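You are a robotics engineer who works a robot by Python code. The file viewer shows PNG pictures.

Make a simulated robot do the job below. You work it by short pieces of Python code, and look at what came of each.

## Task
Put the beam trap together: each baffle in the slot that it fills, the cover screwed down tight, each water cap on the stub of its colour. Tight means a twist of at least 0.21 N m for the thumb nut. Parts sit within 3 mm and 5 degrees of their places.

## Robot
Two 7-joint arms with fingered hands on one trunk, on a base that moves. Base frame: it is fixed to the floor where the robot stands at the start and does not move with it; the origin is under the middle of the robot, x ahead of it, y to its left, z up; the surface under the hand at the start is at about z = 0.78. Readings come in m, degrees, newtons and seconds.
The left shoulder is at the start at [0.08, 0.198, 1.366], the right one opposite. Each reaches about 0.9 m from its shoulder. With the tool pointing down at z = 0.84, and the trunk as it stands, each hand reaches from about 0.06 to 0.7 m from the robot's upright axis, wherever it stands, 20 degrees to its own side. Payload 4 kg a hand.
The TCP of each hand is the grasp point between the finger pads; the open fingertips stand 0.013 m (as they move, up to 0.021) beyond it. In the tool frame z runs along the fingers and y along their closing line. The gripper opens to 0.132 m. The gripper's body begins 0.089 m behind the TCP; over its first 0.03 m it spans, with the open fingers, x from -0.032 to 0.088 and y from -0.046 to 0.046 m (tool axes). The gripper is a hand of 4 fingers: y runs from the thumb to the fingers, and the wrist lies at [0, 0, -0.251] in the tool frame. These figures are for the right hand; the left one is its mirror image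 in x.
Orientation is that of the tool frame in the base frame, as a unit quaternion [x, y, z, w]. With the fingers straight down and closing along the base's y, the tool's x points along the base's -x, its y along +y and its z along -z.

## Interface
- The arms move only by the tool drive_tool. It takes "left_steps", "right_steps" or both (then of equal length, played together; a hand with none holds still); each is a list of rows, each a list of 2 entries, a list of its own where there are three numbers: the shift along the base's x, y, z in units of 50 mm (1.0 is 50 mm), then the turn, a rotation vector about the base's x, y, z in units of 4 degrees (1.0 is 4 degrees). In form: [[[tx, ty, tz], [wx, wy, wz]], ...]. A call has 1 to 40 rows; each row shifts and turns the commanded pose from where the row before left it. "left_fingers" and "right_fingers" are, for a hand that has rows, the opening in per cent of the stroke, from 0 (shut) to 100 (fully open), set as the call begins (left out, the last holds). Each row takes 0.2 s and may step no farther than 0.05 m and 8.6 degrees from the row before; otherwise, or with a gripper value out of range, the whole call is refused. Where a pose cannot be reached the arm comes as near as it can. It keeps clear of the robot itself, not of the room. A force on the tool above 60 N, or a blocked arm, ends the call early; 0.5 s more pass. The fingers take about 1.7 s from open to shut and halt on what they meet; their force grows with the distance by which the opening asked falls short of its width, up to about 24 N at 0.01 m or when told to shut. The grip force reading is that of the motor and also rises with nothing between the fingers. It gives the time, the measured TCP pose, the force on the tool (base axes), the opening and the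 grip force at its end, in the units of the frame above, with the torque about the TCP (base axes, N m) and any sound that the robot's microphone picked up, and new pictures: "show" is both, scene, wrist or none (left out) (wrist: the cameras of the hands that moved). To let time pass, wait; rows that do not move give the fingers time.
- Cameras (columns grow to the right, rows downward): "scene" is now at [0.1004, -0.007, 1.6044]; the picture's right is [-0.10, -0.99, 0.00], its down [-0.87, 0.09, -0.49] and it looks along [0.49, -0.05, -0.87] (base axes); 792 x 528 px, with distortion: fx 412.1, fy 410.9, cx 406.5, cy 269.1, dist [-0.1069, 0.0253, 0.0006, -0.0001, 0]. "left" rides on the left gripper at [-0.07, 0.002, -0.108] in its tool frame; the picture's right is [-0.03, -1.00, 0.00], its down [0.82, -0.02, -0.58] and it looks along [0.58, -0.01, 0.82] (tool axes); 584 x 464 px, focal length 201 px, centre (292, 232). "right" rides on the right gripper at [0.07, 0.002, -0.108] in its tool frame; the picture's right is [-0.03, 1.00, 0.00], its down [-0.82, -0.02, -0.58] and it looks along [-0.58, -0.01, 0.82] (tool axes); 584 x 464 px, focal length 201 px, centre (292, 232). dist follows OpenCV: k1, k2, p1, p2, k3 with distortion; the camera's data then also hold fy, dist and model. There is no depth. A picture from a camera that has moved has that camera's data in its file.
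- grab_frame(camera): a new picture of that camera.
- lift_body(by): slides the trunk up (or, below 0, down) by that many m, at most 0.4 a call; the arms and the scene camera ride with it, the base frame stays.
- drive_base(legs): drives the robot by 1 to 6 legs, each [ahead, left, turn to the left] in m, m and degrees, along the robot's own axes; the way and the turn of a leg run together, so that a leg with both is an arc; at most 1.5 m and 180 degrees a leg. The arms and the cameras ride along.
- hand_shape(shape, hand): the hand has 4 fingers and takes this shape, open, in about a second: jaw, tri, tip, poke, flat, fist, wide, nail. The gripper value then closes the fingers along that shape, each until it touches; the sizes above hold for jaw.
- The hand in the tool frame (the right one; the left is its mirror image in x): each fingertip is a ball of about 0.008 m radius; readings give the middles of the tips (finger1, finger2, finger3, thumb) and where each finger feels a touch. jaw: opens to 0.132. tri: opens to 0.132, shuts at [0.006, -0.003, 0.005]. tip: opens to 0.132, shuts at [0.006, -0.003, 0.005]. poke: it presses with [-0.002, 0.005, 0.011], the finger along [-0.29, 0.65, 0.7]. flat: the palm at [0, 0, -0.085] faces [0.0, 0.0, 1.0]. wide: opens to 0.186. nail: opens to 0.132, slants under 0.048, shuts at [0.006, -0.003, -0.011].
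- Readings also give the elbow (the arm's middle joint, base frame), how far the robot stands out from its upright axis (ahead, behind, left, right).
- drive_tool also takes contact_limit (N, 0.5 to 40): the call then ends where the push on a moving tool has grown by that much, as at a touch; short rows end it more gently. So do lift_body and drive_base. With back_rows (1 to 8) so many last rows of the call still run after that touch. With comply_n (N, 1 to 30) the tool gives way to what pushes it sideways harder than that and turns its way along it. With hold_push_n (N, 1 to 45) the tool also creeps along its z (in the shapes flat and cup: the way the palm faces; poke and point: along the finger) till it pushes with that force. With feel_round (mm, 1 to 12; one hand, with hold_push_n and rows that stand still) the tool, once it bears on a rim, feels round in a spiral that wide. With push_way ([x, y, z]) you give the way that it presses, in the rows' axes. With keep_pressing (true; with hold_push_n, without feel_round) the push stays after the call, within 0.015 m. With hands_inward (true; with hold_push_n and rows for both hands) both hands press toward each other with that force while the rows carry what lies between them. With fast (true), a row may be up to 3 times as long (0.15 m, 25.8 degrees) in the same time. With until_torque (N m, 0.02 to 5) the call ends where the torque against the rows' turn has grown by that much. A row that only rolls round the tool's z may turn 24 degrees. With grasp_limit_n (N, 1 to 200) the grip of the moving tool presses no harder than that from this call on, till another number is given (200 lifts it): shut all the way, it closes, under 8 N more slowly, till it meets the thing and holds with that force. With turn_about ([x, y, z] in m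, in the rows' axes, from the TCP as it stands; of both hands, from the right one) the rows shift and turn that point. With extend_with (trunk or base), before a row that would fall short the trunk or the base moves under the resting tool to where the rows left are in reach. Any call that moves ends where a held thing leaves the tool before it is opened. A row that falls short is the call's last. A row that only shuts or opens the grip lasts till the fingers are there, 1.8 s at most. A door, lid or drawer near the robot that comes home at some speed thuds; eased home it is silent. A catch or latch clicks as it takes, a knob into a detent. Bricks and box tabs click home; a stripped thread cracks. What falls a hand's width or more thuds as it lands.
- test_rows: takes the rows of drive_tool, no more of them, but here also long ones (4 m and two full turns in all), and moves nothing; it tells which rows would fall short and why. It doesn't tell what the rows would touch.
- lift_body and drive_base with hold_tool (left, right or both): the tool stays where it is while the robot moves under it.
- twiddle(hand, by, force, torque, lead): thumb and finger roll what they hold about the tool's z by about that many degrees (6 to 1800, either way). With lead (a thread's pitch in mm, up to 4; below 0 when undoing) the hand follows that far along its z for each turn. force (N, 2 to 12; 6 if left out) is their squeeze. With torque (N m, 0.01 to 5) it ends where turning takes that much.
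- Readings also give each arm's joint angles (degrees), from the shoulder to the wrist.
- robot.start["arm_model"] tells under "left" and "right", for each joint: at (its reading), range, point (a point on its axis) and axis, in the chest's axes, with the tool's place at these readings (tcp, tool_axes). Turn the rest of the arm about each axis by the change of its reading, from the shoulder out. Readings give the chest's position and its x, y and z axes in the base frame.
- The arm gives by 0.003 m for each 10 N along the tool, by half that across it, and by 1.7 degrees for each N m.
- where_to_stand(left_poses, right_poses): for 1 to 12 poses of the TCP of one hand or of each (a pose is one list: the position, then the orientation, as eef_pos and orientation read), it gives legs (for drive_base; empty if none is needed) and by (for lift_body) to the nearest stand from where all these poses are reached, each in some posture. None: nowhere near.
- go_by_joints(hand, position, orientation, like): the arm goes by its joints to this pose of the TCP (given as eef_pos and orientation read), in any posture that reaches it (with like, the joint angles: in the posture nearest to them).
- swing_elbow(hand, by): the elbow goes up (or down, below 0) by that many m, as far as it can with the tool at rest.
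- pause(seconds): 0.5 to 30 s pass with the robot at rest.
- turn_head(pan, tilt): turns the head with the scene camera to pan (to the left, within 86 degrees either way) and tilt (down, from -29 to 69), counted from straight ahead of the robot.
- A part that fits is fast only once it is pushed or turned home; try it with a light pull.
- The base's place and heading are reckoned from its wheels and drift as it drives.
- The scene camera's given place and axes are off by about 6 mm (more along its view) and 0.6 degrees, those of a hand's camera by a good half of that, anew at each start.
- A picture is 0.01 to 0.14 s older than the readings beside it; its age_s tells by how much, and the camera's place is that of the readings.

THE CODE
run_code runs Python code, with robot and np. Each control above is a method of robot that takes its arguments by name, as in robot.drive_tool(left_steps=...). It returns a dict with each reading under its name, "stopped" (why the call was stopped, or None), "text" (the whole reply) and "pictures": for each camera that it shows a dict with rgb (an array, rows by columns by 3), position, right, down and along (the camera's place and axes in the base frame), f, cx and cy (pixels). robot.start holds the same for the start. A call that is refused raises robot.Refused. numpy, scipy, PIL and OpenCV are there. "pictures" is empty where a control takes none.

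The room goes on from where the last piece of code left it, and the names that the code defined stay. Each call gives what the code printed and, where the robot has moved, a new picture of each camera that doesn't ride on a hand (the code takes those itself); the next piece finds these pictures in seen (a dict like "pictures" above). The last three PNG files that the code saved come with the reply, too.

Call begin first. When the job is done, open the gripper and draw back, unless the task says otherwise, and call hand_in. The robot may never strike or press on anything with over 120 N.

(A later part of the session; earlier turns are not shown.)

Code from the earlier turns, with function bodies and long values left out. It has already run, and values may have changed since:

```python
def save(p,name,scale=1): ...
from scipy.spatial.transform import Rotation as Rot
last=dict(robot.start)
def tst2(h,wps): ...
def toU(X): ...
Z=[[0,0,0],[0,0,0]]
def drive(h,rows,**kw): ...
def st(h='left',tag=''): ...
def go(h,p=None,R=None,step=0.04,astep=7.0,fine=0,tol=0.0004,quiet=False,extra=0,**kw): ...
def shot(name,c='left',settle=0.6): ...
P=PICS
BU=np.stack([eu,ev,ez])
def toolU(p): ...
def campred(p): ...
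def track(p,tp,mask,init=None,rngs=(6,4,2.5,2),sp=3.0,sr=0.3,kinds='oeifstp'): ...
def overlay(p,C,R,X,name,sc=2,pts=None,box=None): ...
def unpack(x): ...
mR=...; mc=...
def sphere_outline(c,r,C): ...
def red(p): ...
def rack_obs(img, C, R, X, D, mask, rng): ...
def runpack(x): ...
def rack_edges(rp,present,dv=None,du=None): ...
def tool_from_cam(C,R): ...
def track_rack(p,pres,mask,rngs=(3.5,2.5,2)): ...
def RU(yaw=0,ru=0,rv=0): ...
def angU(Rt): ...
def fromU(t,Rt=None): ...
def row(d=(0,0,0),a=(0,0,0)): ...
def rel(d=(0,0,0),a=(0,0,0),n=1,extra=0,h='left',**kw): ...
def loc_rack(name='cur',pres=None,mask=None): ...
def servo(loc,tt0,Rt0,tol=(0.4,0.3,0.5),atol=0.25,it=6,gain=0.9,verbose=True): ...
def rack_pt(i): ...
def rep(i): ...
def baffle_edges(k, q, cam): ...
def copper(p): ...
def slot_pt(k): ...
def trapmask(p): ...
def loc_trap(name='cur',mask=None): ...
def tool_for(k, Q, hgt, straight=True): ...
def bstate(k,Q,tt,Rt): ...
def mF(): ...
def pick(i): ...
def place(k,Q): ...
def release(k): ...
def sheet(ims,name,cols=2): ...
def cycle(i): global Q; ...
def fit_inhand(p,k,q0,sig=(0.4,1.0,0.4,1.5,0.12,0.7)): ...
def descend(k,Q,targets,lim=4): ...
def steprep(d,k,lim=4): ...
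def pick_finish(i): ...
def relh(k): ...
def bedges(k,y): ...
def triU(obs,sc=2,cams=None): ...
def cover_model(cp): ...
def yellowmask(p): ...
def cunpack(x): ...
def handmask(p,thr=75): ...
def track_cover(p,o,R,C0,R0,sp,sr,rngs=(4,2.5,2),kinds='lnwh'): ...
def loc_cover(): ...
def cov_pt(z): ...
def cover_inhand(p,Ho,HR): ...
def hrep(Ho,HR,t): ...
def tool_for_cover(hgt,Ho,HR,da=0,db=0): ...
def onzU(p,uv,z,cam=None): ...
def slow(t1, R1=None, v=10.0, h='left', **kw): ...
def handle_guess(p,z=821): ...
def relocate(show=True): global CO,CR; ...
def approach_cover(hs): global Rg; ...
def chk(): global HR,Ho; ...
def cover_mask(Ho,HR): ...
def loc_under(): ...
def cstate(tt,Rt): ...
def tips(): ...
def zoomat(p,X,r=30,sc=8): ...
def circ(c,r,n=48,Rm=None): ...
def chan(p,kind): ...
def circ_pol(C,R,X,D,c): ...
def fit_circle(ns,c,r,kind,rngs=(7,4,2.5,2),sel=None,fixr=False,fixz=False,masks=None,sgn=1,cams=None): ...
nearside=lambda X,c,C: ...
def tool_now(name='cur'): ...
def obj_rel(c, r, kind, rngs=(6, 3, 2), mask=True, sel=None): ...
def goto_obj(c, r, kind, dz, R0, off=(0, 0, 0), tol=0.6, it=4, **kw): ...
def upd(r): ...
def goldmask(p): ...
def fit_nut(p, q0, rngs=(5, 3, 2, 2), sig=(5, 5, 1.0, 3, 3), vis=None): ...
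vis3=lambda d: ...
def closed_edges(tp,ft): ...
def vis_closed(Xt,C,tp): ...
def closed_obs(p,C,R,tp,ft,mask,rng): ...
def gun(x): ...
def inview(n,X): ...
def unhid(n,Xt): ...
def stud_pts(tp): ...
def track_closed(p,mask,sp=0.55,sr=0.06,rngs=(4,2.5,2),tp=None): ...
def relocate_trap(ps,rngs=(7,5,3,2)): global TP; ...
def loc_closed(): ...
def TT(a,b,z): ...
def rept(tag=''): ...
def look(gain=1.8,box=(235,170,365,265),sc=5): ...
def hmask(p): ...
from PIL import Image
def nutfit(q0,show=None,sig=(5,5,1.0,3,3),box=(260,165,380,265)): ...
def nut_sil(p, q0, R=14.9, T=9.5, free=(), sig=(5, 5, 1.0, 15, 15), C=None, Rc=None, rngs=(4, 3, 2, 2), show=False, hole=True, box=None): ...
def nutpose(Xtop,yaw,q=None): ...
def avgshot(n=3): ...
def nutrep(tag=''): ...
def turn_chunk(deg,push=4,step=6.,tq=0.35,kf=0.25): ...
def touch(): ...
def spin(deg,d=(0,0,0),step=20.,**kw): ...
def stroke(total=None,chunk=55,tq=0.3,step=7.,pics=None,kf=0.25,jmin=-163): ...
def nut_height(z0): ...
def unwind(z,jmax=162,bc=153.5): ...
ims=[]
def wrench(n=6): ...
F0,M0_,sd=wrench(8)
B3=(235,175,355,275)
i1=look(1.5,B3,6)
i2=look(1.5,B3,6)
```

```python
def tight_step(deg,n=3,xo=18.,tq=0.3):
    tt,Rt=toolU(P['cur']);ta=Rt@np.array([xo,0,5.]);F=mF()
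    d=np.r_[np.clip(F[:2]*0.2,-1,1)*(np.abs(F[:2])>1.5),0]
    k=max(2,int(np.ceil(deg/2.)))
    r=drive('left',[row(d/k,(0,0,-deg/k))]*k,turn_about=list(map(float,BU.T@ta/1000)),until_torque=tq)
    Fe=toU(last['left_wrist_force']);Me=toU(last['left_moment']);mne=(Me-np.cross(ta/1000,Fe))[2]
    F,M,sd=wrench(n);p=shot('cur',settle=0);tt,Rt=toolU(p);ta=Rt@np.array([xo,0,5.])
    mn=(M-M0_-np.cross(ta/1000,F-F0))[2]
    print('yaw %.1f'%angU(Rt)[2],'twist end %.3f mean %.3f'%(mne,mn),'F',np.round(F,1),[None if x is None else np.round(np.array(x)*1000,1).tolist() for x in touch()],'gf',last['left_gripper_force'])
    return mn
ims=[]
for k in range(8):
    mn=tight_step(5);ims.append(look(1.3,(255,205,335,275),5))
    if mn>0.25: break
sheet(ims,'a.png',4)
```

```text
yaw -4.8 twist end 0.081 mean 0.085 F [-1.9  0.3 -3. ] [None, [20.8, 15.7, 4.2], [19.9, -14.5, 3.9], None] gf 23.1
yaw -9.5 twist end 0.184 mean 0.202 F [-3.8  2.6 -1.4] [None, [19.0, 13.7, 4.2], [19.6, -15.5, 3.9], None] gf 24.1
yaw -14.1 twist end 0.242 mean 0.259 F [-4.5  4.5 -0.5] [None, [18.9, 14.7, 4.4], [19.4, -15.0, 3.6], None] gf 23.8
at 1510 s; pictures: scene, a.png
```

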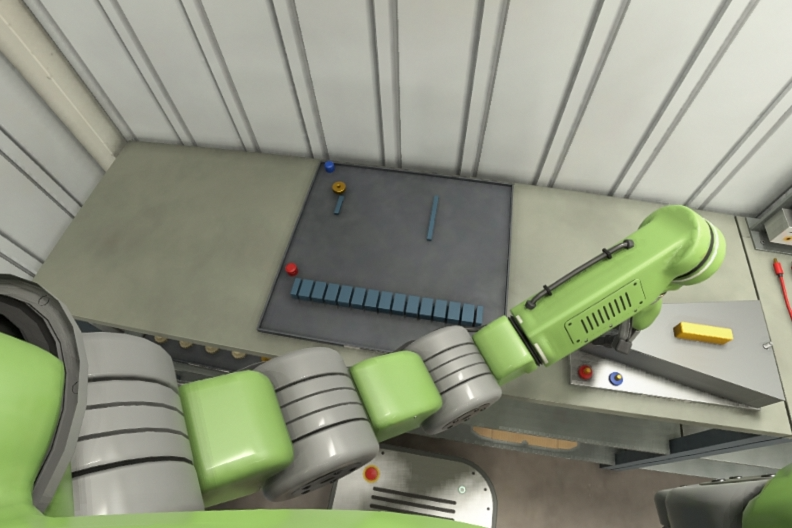

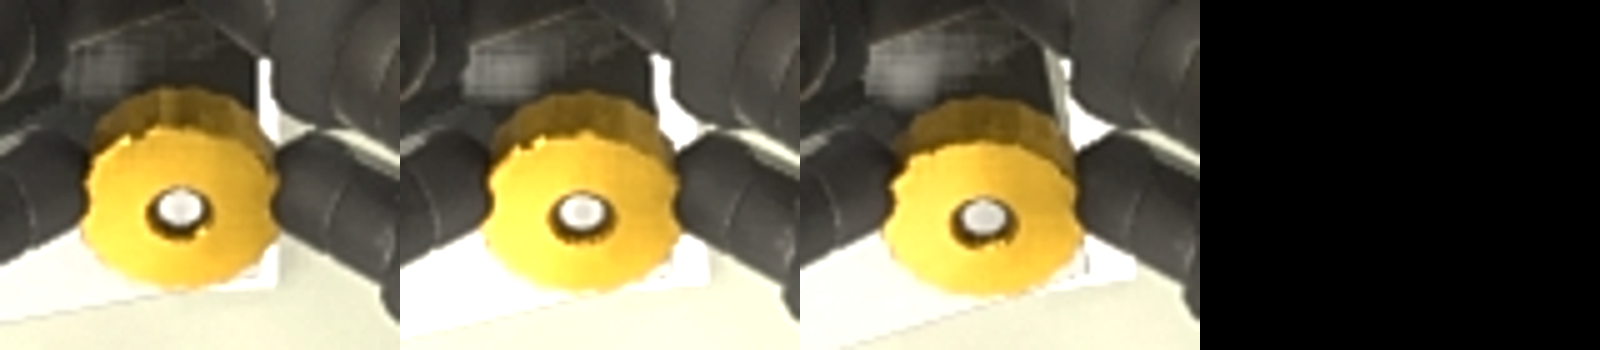

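```python
ims=[]
for k in range(5):
    mn=tight_step(4,n=4,xo=19);ims.append(look(1.3,(255,205,335,275),5))
    if mn>0.31: break
sheet(ims,'a.png',4)
```

```text
yaw -18.4 twist end 0.091 mean 0.081 F [-6.3  3.7 -1.9] [None, [20.0, 13.4, 4.3], [20.2, -14.9, 4.1], None] gf 23.7
yaw -22.5 twist end 0.155 mean 0.117 F [-5.4  2.5 -2.5] [None, [20.6, 13.8, 4.0], [21.1, -14.0, 4.2], None] gf 24.2
yaw -26.6 twist end 0.067 mean 0.105 F [-5.5  2.6 -1.2] [None, [20.7, 12.7, 3.4], [21.2, -14.7, 4.0], None] gf 23.6
yaw -30.7 twist end 0.057 mean 0.053 F [-7.8  7.  -1.8] [None, [20.1, 12.2, 2.8], [21.6, -13.4, 5.0], None] gf 24.2
yaw -34.8 twist end -0.000 mean 0.056 F [-16.   14.7  -2.7] [None, [23.6, 4.1, 3.1], [22.4, -5.0, 1.4], None] gf 24.1
at 1526 s; pictures: scene, a.png
```

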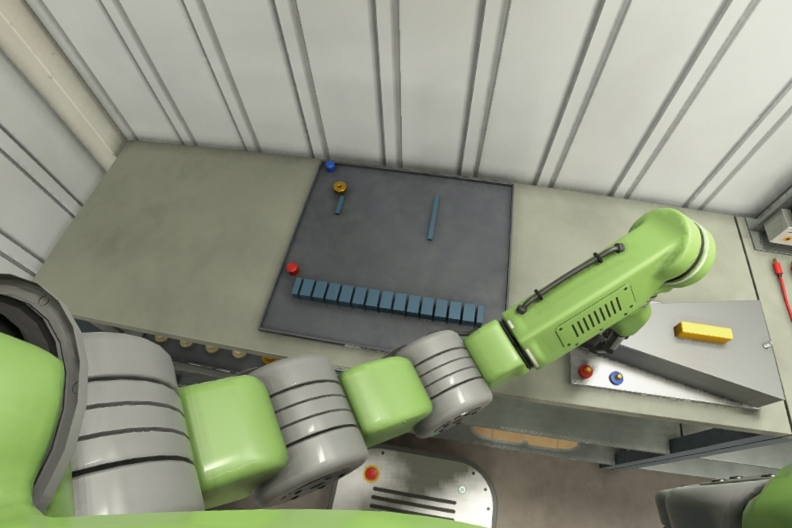

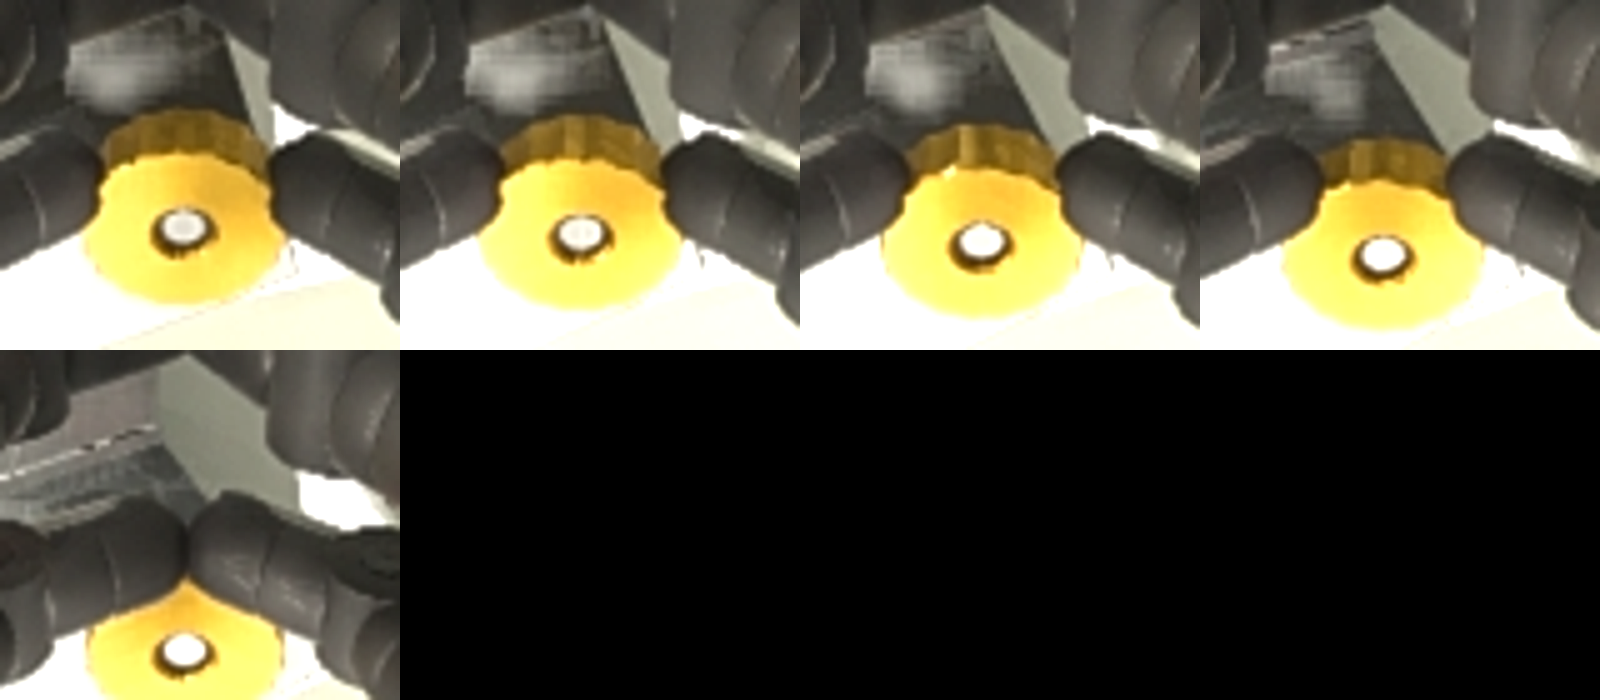

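```python
r=drive('left',[Z]*8,fingers=40)
rept();print(touch(),tips(),last['left_finger_gap'])
def pairpose(yaw,z,xo=18.,bc=153.4):
    R=RU(yaw);return TT(0,bc,z)-R@np.array([xo,0,0]),R
r=rel((0,0,3),n=2)
servo(loc_closed,*pairpose(-35,22),tol=(1,1,1),atol=0.6,it=2,verbose=False)
tt,Rt=toolU(P['cur'])
r=drive('left',[row((0,0,0),(0,0,5))]*9,turn_about=list(map(float,BU.T@(Rt@np.array([18,0,0]))/1000)),until_torque=0.2)
servo(loc_closed,*pairpose(10,21.2),tol=(0.4,0.4,0.6),atol=0.4,it=5,verbose=False)
rept();c,c2=nut_height(20.5)
save(P['cur'],'a.png',2)
```

```text
abz [-31.34 173.15  17.41] ang [ -0.03   1.21 -34.7 ] F [-0.1  0.1 -0.1] M [ 0.01  0.02 -0.04] gf 0.1 res 0.1 126
[None, None, None, None] [[-18.2, 34.4, 5.0], [18.0, 34.8, 5.2], [17.7, -32.9, 4.8], [-18.4, -34.0, 5.2]] 0.0526
 abz [-17.41 150.22  21.5 ] ang [-0.17  0.03  9.98] F [ 0.   0.2 -0.1] M [-0.01 -0.02  0.01] gf 0.0 res 0.15 122
  nut [17.72  0.81  1.48  0.03  0.93 14.9   9.8 ] sd [0.4 0.1 0.5 0.8 0.8] res 0.28 52 17 32
  nut top [  0.16 152.59  19.97] on the stud axis z [  0.27 152.61  19.83]
at 1544 s; pictures: scene, a.png
```

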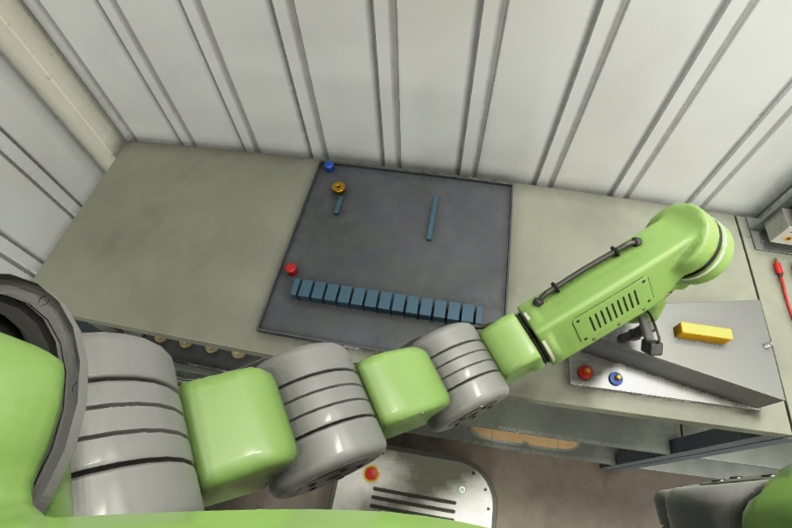

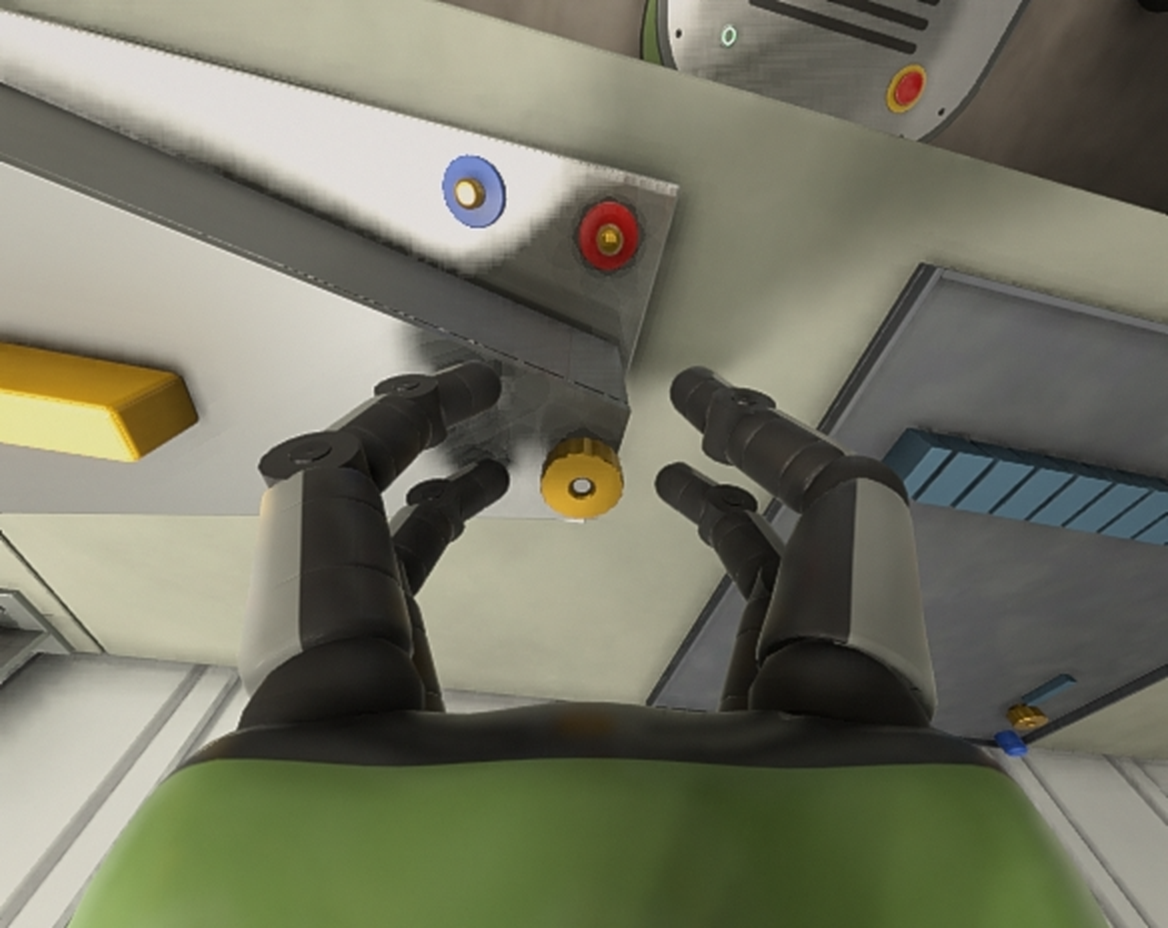

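```python
def nut_xy():
    x=nut_sil(P['cur'],[18,0,0.8,0,0],T=9.8,sig=(5,5,0.3,.5,.5));return x
def tight_step(deg,n=3,tq=0.3,x=None):
    tt,Rt=toolU(P['cur']);ta=Rt@np.array([x[0],x[1],5.])
    d=Rt@np.array([np.clip(x[0]-18,-1,1)*0.8,0,0])
    k=max(2,int(np.ceil(deg/2.)))
    r=drive('left',[row(d/k,(0,0,-deg/k))]*k,turn_about=list(map(float,BU.T@ta/1000)),until_torque=tq)
    Fe=toU(last['left_wrist_force']);Me=toU(last['left_moment']);mne=(Me-np.cross(ta/1000,Fe))[2]
    F,M,sd=wrench(n);p=shot('cur',settle=0);tt,Rt=toolU(p);x=nut_xy();ta=Rt@np.array([x[0],x[1],5.])
    mn=(M-M0_-np.cross(ta/1000,F-F0))[2]
    print('yaw %.1f'%angU(Rt)[2],'twist end %.3f mean %.3f'%(mne,mn),'Ftool',np.round(Rt.T@F,1),[None if c is None else np.round(np.array(c)*1000,1).tolist() for c in touch()],'gf',last['left_gripper_force'])
    return mn,x
r=drive('left',[Z]*8,fingers=0,grasp_limit_n=200)
rept();print(touch(),tips(),last['left_finger_gap'])
x=nut_xy();ims=[look(1.3,(255,205,335,275),5)];prev=0
for k in range(7):
    mn,x=tight_step(4,x=x);ims.append(look(1.3,(255,205,335,275),5))
    if mn>0.31 or abs(x[0]-18)>2.5 or mn<prev-0.06: break
    prev=mn
sheet(ims,'a.png',4)
```

```text
abz [-17.41 150.78  21.07] ang [-0.13  0.13  9.91] F [-0.1  0.4 -1.8] M [ 0.02  0.06 -0.05] gf 24.1 res 0.16 123
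[None, [0.0195, 0.015, 0.0048], [0.0171, -0.0147, 0.0044], None] [[-18.4, 6.4, 3.9], [17.1, 19.2, 5.4], [17.7, -18.5, 5.8], [-17.8, -2.4, 3.5]] 0.0074
  nut [17.78  0.98  0.82  0.08  0.31 14.9   9.8 ] sd [0.3 0.1 0.3 0.5 0.5] res 0.3 39 4 32
  nut [17.8   0.98  0.86  0.11  0.22 14.9   9.8 ] sd [0.3 0.1 0.3 0.5 0.5] res 0.29 38 5 32
yaw 6.5 twist end 0.124 mean 0.135 Ftool [ 0.7 -0.5  3. ] [None, [19.1, 14.7, 4.2], [17.9, -13.9, 4.8], None] gf 23.6
  nut [17.76  0.93  0.8   0.15  0.12 14.9   9.8 ] sd [0.3 0.1 0.3 0.5 0.5] res 0.29 42 6 32
yaw 2.6 twist end 0.239 mean 0.233 Ftool [ 0.1 -0.   3.1] [None, [18.6, 14.1, 4.7], [19.5, -13.7, 4.7], None] gf 23.8
  nut [17.54  0.55  0.8   0.06  0.14 14.9   9.8 ] sd [0.3 0.1 0.3 0.5 0.5] res 0.34 38 5 32
yaw -1.4 twist end 0.299 mean 0.280 Ftool [-0.2 -1.9  3. ] [None, [18.0, 15.3, 4.0], [19.6, -14.3, 5.1], None] gf 23.4
  nut [17.32  0.89  0.96  0.1   0.07 14.9   9.8 ] sd [0.3 0.1 0.3 0.5 0.5] res 0.38 42 9 32
yaw -5.3 twist end 0.358 mean 0.326 Ftool [-0.7  0.1  3.5] [None, [17.7, 15.9, 5.6], [19.5, -15.2, 4.9], None] gf 23.7
at 1561 s; pictures: scene, a.png
```

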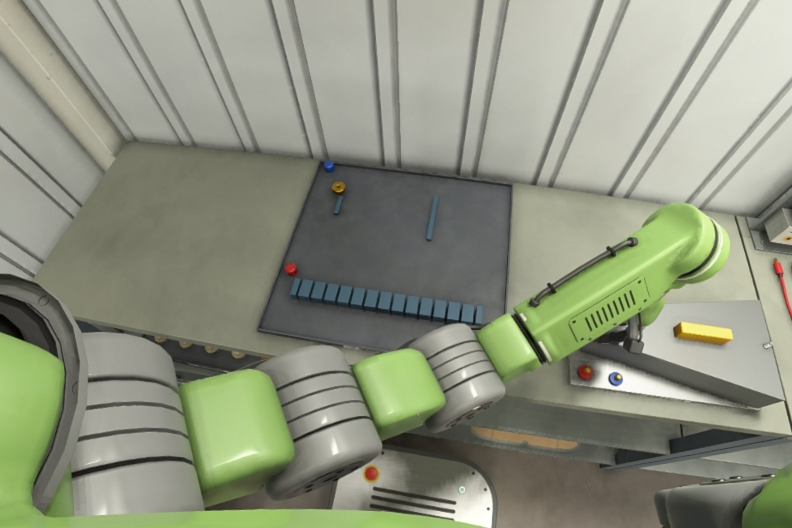

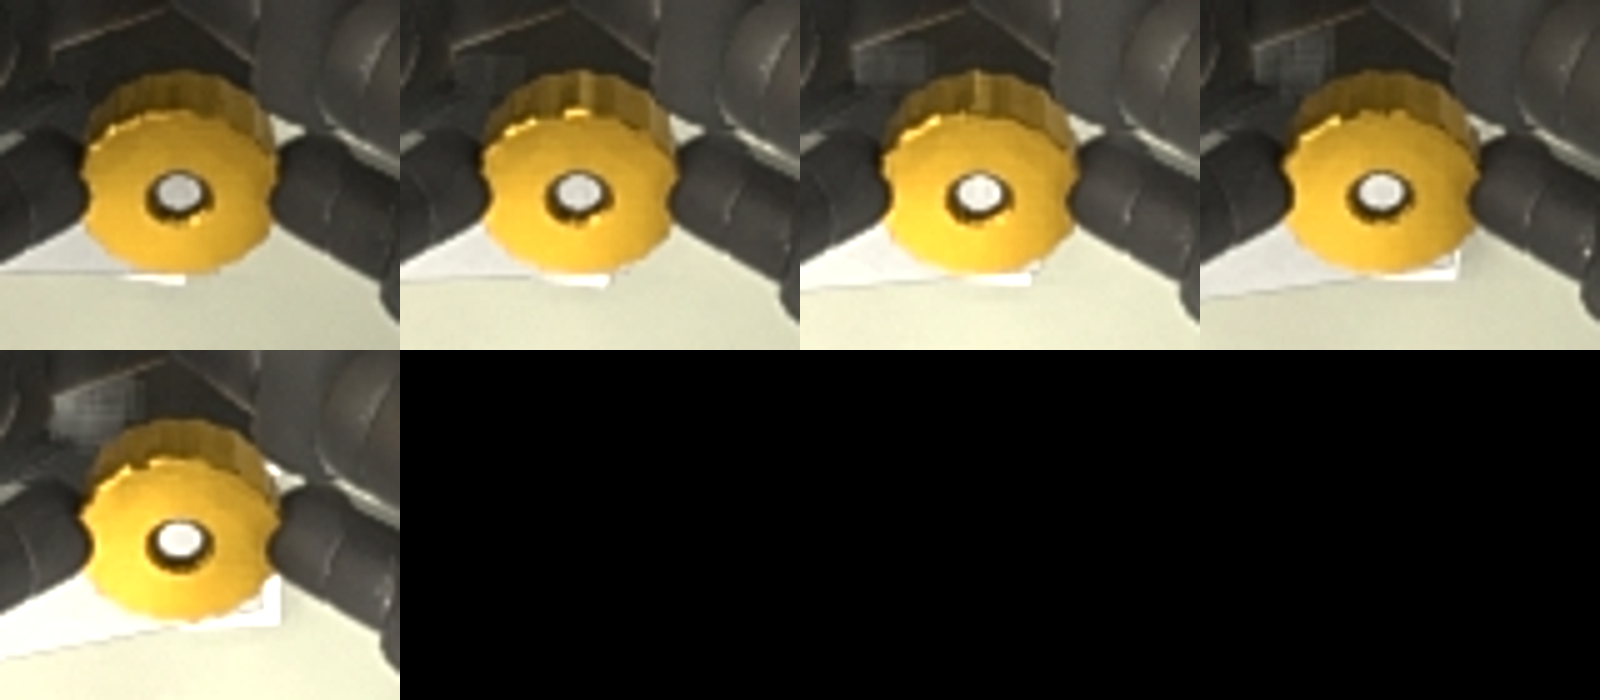

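```python
r=drive('left',[Z]*8,fingers=36)
rept();print(touch(),last['left_finger_gap'])
r=rel((0,0,30),n=6,contact_limit=4)
rept();nut_height(20)
go('left',*fromU([480,-200,960],RU(0)),quiet=True)
go('left',*fromU([600,100,930],RU(0)),quiet=True)
st();print(last['left_joint angles'],last['chest position'],toU(last['right_eef_pos']))
for tl in (0,-4,-6,-8,-10):
    print(tl,tst2('left',[fromU([740,252,880],RU(0,0,tl)),fromU([786,252,840],RU(0,0,tl)),fromU([786,252,803],RU(0,0,tl))]))
```

```text
abz [-16.95 155.31  22.81] ang [ 0.   -0.11 -5.87] F [0.2 0.1 0.2] M [ 0.02 -0.01  0.01] gf 0.0 res 0.2 133
[None, None, None, None] 0.0469
 abz [-18.15 155.35  52.29] ang [-0.04 -0.13 -5.87] F [ 0.1 -0.2 -0.1] M [-0.03  0.01 -0.01] gf 0.0 res 0.19 150
  nut [18.84  0.81 32.37  0.11  0.54 14.9   9.8 ] sd [0.4 0.1 0.6 0.9 0.9] res 0.3 40 28 32
  nut top [  0.6  152.64  19.94] on the stud axis z [ -0.11 152.69  21.05]
 left t 1573.7 uvz [599.6  93.5 930.2] rot [-0.22  0.14 -0.09] F [ 0.8 -0.1  0.5] M [0.02 0.01 0.01] gap 0.0469 gf 0.1 stop None
[-11.2, -6.9, 83.1, 36.1, 121.0, 147.0, 42.0] [0.0834, 0.0003, 1.2711] [ 0.266  -0.6744  0.846 ]
4 0 left hand would fall short: row 3, 4 (row 3: the arm is stretched; short by 0.009 m and 0.0 degrees; the last pose is in reach with the trunk moved by -0.1 m; with extend_with the robot looks for a place from which the rows are in reach)
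4 -4 every row is in reach
4 -6 every row is in reach
4 -8 every row is in reach
4 -10 every row is in reach
at 1574 s; pictures: scene
```

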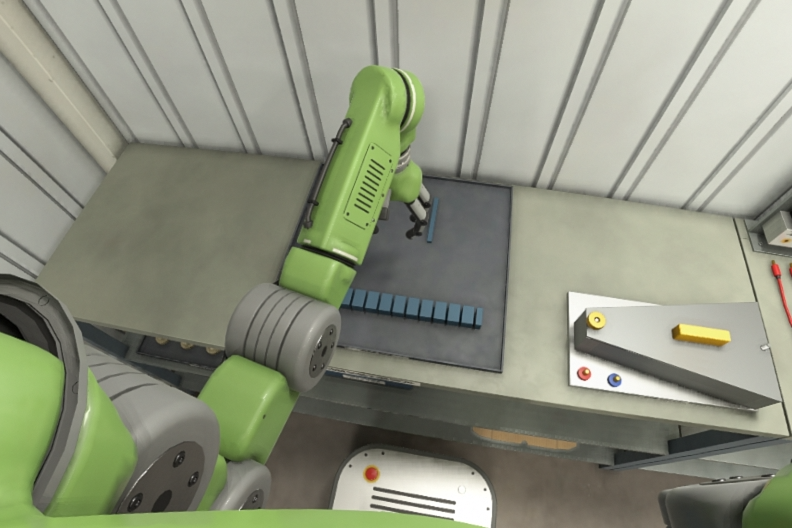

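```python
RN2=RU(0,0,-7)
go('left',*fromU([740,245,890],RN2),quiet=True)
go('left',*fromU([780,252,845],RN2),step=0.02,quiet=True)
st();print(last['left_joint angles'])
tt,Rt,c2=goto_obj(np.array([768,252,800.0]),14.9,'gold',32,RN2,off=(-18,0,0),tol=0.7)
pa=avgshot()
x,im=nut_sil(pa,np.r_[Rt.T@(c2-tt),0,-7],T=9.8,sig=(3,3,3,10,10),show=True)
print('nut U',tt+Rt@x[:3], 'expected tilt',Rot.from_matrix(Rt.T@RU(0)).as_rotvec(degrees=True))
save(pa,'a.png',2);Image.fromarray(im).save('b.png')
```

```text
left t 1577.9 uvz [780.9 254.6 844.1] rot [ 0.09 -6.92  0.16] F [ 1.6 -0.   1.2] M [ 0.01 -0.    0.05] gap 0.0469 gf 0.1 stop None
[7.0, 44.1, 23.9, 23.8, 149.1, 102.5, 51.3]
  obj [766.8 255.1 800. ] e [  3.82   0.83 -10.04] ea [ 0.04 -0.11 -0.24] [(48, 0.26)]
  obj [766.8 254.3 800. ] e [ 2.23  0.36 -1.83] ea [ 0.01 -0.09 -0.22] [(41, 0.34)]
  obj [766.4 254.2 800. ] e [ 0.87  1.18 -0.96] ea [-0.   -0.12 -0.25] [(41, 0.4)]
  obj [766.1 254.5 800. ] e [ 0.56 -0.11  0.57] ea [ 0.05 -0.08 -0.18] [(39, 0.28)]
  nut [-23.24   0.34  25.29   3.83  -2.27  14.9    9.8 ] sd [0.2 0.2 0.5 1.8 1.6] res 0.23 41 24 32
nut U [763.4138 254.2223 805.6874] expected tilt [ 0.0343 -6.9166  0.1778]
at 1583 s; pictures: scene, a.png, b.png
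```

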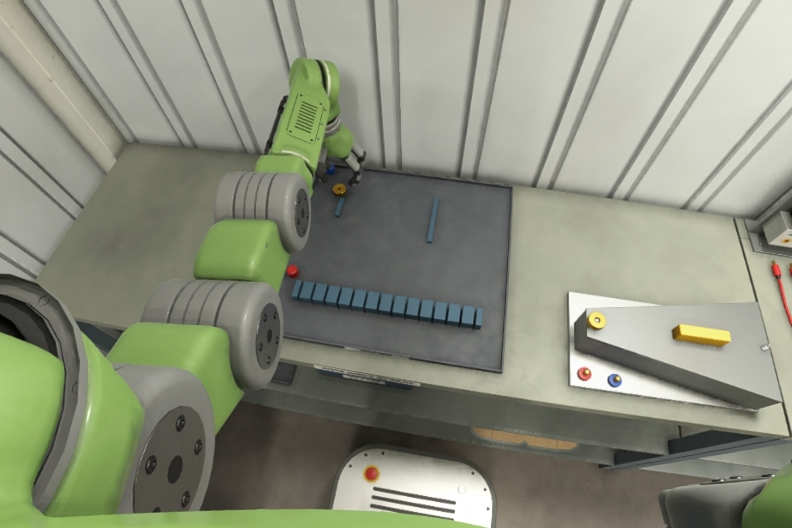

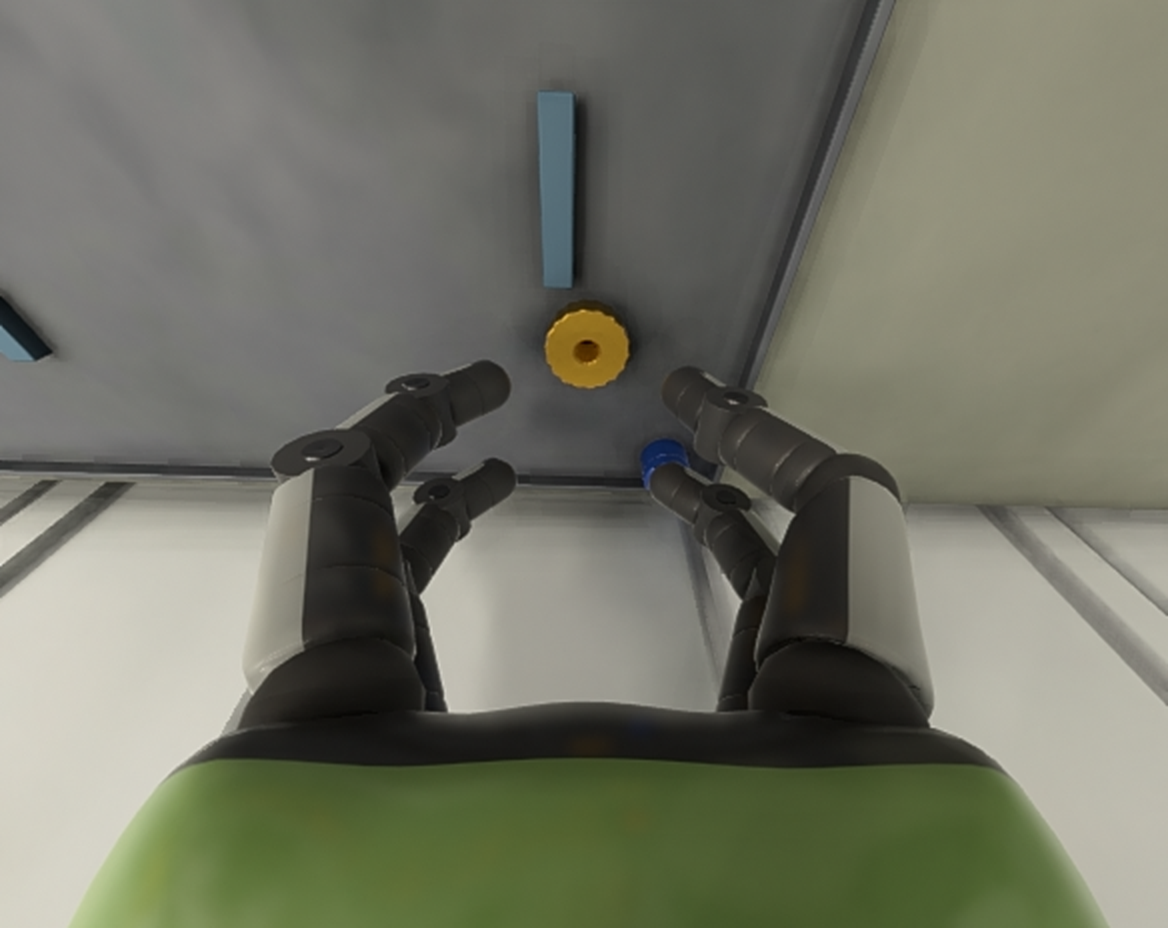

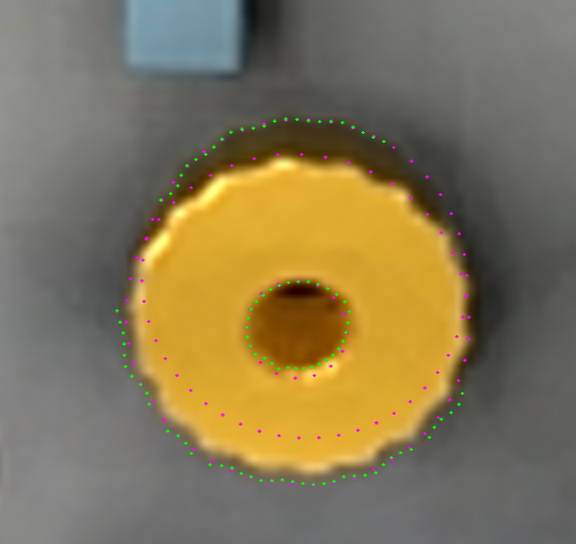

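```python
r=rel((0,0,-18),n=5,contact_limit=2,extra=1)
tt,Rt,c2=goto_obj(c2,14.9,'R',14+4.5,RN2,off=(-18,0,0),tol=0.6)
r=rel((-0.6,0,-17.8),n=8,contact_limit=2,extra=1)
tt,Rt=tool_now();st();print(touch())
q_,X,res,N=fit_nut(P['cur'],np.r_[Rt.T@(c2-tt),0,-7],sig=(5,5,2,1,1));print(q_,res,N,'U',tt+Rt@q_[:3])
print('mid disc in tool',q_[:3]+Rt.T@np.array([0,0,-4.9]))
p2=dict(P['cur']);p2['rgb']=np.clip(p2['rgb']*1.3,0,255)
overlay(p2,mc,mR,X,'a.png',6,box=(220,130,380,270));
```

```text
obj [767.3 255.  800. ] e [-0.18 -0.17  3.83] ea [ 0.01 -0.16 -0.17] [(28, 0.37)]
  obj [767.2 254.1 800. ] e [-0.07 -0.18  1.39] ea [ 0.05 -0.09 -0.19] [(28, 0.31)]
  obj [767.3 255.1 800. ] e [-0.05 -0.15 -0.66] ea [ 0.03 -0.11 -0.2 ] [(28, 0.33)]
 left t 1589.9 uvz [784.5 254.2 803.7] rot [ 0.09 -6.92  0.16] F [0.3 1.2 0.3] M [ 0.    0.01 -0.01] gap 0.0469 gf 0.0 stop None
[None, None, None, None]
[-18.2357  -0.2838   0.4805   0.6726  -6.0425] 0.23 96 U [766.667  254.4838 801.2212]
mid disc in tool [-18.8253  -0.284    5.3449]
at 1590 s; pictures: scene, a.png
```

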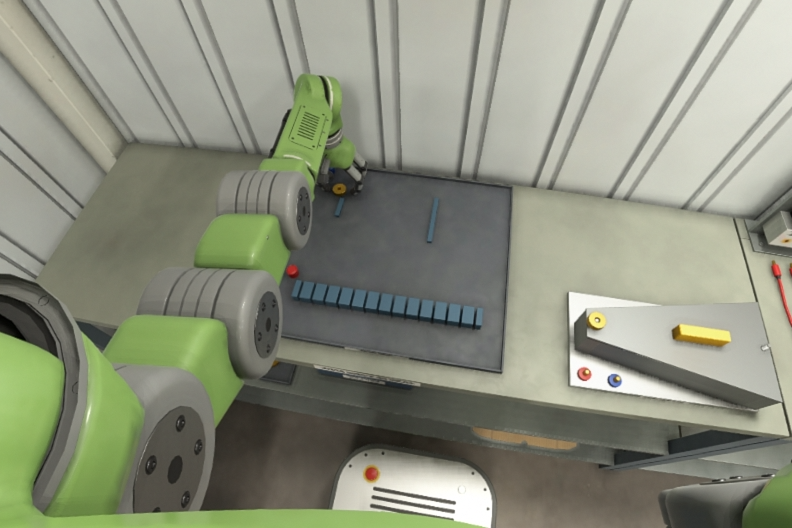

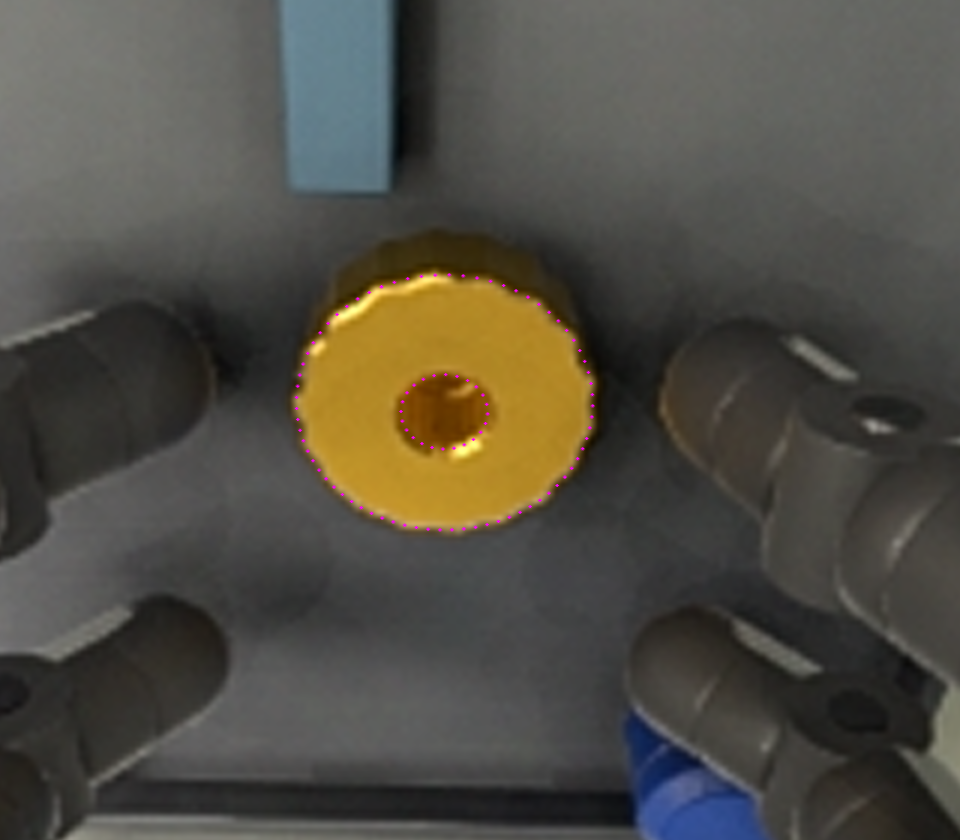

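```python
def nutq(q0,sig=(5,5,2,3,3)):
    q_,X,res,N=fit_nut(P['cur'],q0,sig=sig);print('  nutq',np.round(q_,2),res,N)
    p2=dict(P['cur']);p2['rgb']=np.clip(p2['rgb']*1.3,0,255)
    return q_,overlay(p2,mc,mR,X,None,6,box=(245,145,345,245))
for k in range(3):
    e=Rt@(q_[:3]+Rt.T@np.array([0,0,-4.9])-np.array([-17.7,0,4.6]))
    if np.all(abs(e)<np.array([0.5,0.8,0.8])): break
    rel(e*0.9,n=1,extra=1);tt,Rt=tool_now();q_,i0=nutq(q_,(5,5,2,1,1))
r=drive('left',[Z]*8,fingers=0,grasp_limit_n=10)
tt,Rt=tool_now();st();print(touch(),tips())
q_,i1=nutq(q_)
r=rel((0,0,12),n=4,extra=1)
tt,Rt=tool_now();st();print(touch(),tips())
q_,i2=nutq(q_)
sheet([i1,i2],'a.png')
```

```text
nutq [-17.24   0.62   0.14   0.94  -5.6 ] 0.25 96
 left t 1594.1 uvz [783.4 255.  804.1] rot [ 0.09 -6.92  0.16] F [-0.9 -0.4 -0.4] M [-0.   -0.02  0.02] gap 0.0158 gf 10.0 stop None
[[-0.0196, 0.0155, 0.0044], None, None, [-0.0175, -0.015, 0.0053]] [[-18.8, 20.4, 5.4], [17.6, 5.1, 3.5], [17.5, -4.5, 3.8], [-17.3, -19.5, 4.9]]
  nutq [-16.6    0.5    0.84   0.58  -4.53] 0.23 96
 left t 1596.1 uvz [783.5 255.9 812.5] rot [ 0.09 -6.92  0.16] F [ 0.5  0.1 -0.4] M [0.02 0.03 0.  ] gap 0.0158 gf 10.0 stop None
[[-0.019, 0.0149, 0.0051], None, None, [-0.018, -0.0145, 0.0049]] [[-18.8, 20.4, 5.4], [17.6, 5.1, 3.5], [17.5, -4.5, 3.8], [-17.3, -19.5, 4.9]]
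  nutq [-16.5    0.52   1.07   0.59  -4.32] 0.28 96
at 1596 s; pictures: scene, a.png
```

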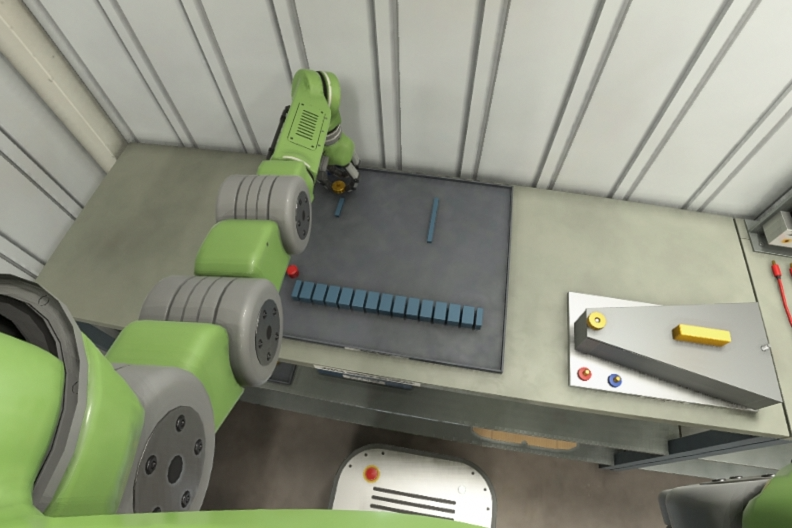

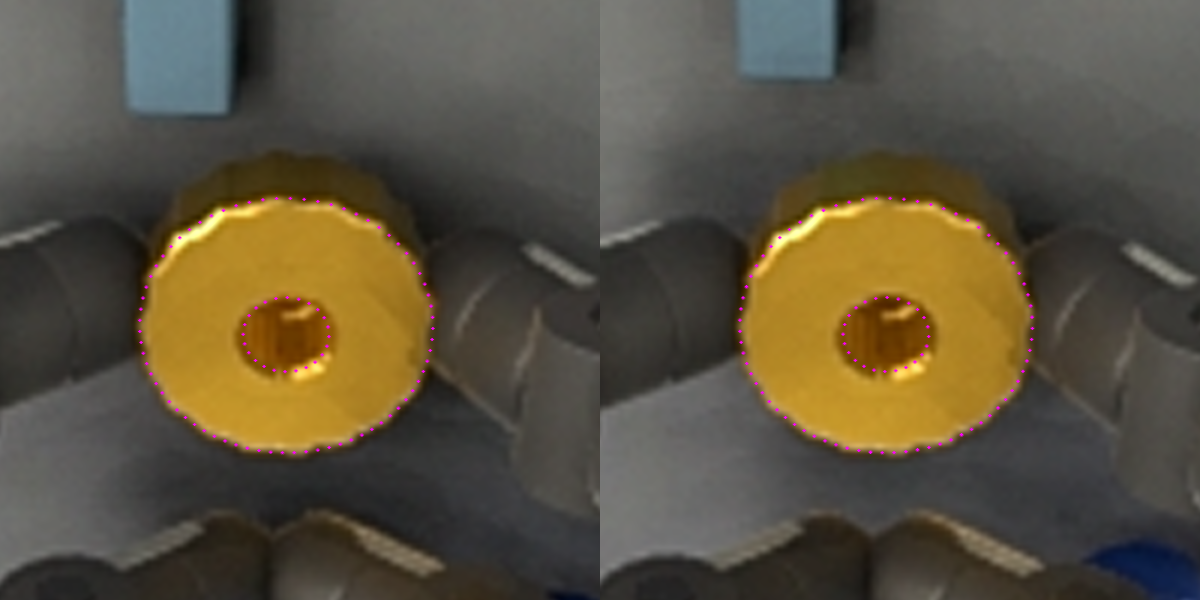

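```python
slow([775,250,838],RN2,v=8)
slow([640,200,838],RU(0,0,-7),v=14)
tt,Rt=tool_now();st();print(touch(),tips())
q_,i1=nutq(q_)
rel((0,0,70),n=4,h='right')
r=upd(robot.turn_head(pan=-60,tilt=55));save(r['pictures']['scene'],'b.png')
r=upd(robot.turn_head(pan=0,tilt=60))
tt,Rt=tool_now();st();print(touch(),tips())
q_,i2=nutq(q_)
sheet([i1,i2],'a.png')
print(last['text'])
```

```text
left t 1601.2 uvz [640.2 202.  837.3] rot [-0.03 -7.03 -0.18] F [ 1.   0.8 -0.2] M [-0.03 -0.04 -0.02] gap 0.0158 gf 10.2 stop None
[[-0.0189, 0.0148, 0.0047], None, None, [-0.0184, -0.0142, 0.0048]] [[-18.8, 20.4, 5.4], [17.6, 5.1, 3.5], [17.5, -4.5, 3.8], [-17.3, -19.5, 4.9]]
  nutq [-16.23   0.46   1.78   0.68  -4.06] 0.25 96
 left t 1606.7 uvz [639.8 200.2 838.7] rot [-0.03 -7.03 -0.18] F [-0.2 -0.8 -0.7] M [-0.02 -0.01 -0.04] gap 0.0158 gf 9.9 stop None
[[-0.0193, 0.0149, 0.0047], None, None, [-0.0183, -0.0149, 0.0055]] [[-18.8, 20.4, 5.4], [17.6, 5.1, 3.5], [17.5, -4.5, 3.8], [-17.3, -19.5, 4.9]]
  nutq [-16.16   0.46   1.92   0.67  -3.89] 0.26 96
t: 1606.7
left_eef_pos: [0.5853, 0.3268, 0.8387]
left_orientation: [0.993, 0.101, 0.061, -0.006]
left_wrist_force: [0.0, -0.8, -0.7]
left_mean force: [-0.19, 0.08, -0.68]
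left_moment: [-0.02, -0.01, -0.04]
left_finger_gap: 0.0158
left_gripper_force: 9.9
left_shape: jaw
left_fingertips: [[-0.0188, 0.0204, 0.0054], [0.0176, 0.0051, 0.0035], [0.0175, -0.0045, 0.0038], [-0.0173, -0.0195, 0.0049]]
left_touch: [[-0.0193, 0.0149, 0.0047], -, -, [-0.0183, -0.0149, 0.0055]]
left_joint angles: [2.4, -4.8, 59.7, 50.8, 138.2, 122.2, 45.2]
left_elbow: [0.2587, 0.2464, 1.04]
right_eef_pos: [0.3982, -0.6053, 0.9141]
right_orientation: [0.071, 0.997, 0.001, 0.0]
right_wrist_force: [0.2, 0.8, -0.1]
right_mean force: [-0.28, 0.03, 0.04]
right_moment: [-0.03, 0.0, 0.0]
right_finger_gap: 0.1321
right_gripper_force: 0.1
right_shape: jaw
right_fingertips: [[0.0181, 0.0737, 0.005], [-0.0183, 0.0733, 0.0052], [-0.0179, -0.0743, 0.0054], [0.0175, -0.074, 0.0042]]
right_joint angles: [77.3, 8.2, 51.8, 58.3, 104.9, 165.1, -42.4]
right_elbow: [0.2783, -0.3455, 1.0554]
trunk travel left (down, up): [-0.681, 0.159]
robot x, y, heading: [0.0791, 0.001, 11.5]
stands out: [0.588, 0.275, 0.277, 0.747]
chest position: [0.083, 0.0014, 1.2745]
chest axes: [[0.9787, 0.2051, -0.0016], [-0.205, 0.9788, 0.0012], [0.0019, -0.0009, 1.0]]
head pan, tilt: [0.0, 60.0]
at 1607 s; pictures: scene, b.png, a.png
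```

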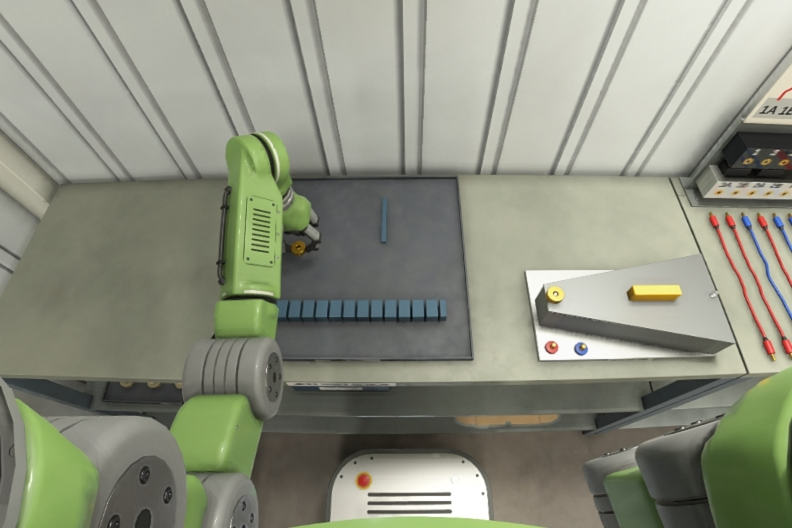

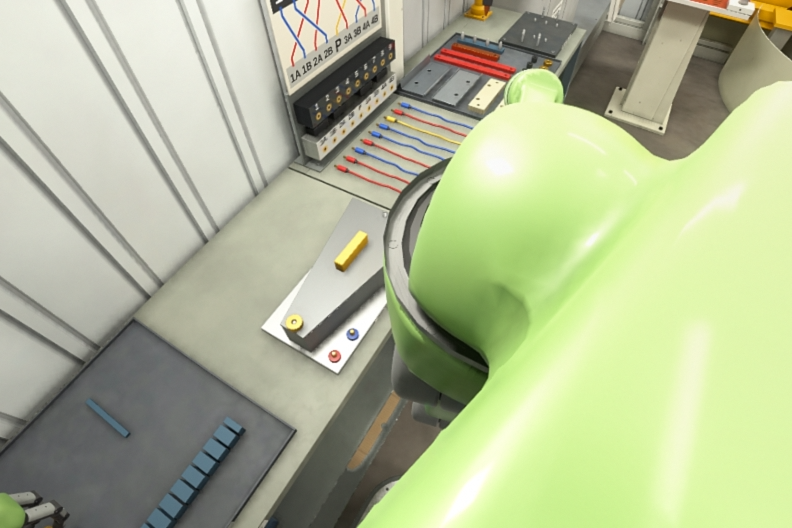

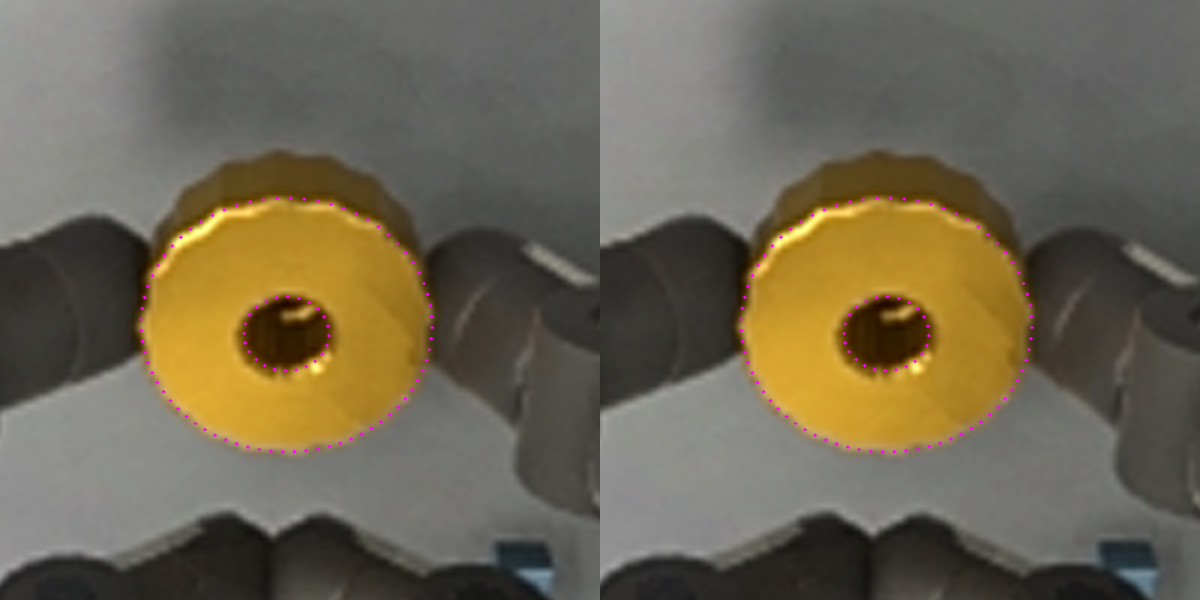

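```python
r=upd(robot.drive_base(legs=[[-0.012,-0.33,0]]))
print(r['stopped'],[l for l in r['text'].split('\n') if l.startswith('robot') or l.startswith('stop') or 'sound' in l])
tt,Rt=tool_now();st();print(touch(),tips())
q_,i2=nutq(q_)
save(P['cur'],'a.png',1.5)
```

```text
None ['robot x, y, heading: [0.1411, -0.3402, 12.0]']
 left t 1609.9 uvz [ 626.1 -143.8  836.5] rot [-0.03 -7.03 -0.07] F [ 0.9 -0.8 -1.3] M [-0.05 -0.04  0.02] gap 0.0158 gf 9.8 stop None
[[-0.0185, 0.015, 0.0049], None, None, [-0.0175, -0.0153, 0.0043]] [[-18.8, 20.4, 5.4], [17.6, 5.1, 3.5], [17.5, -4.5, 3.8], [-17.3, -19.5, 4.9]]
  nutq [-16.13   0.48   2.02   0.17  -4.15] 0.29 76
at 1610 s; pictures: scene, a.png
```

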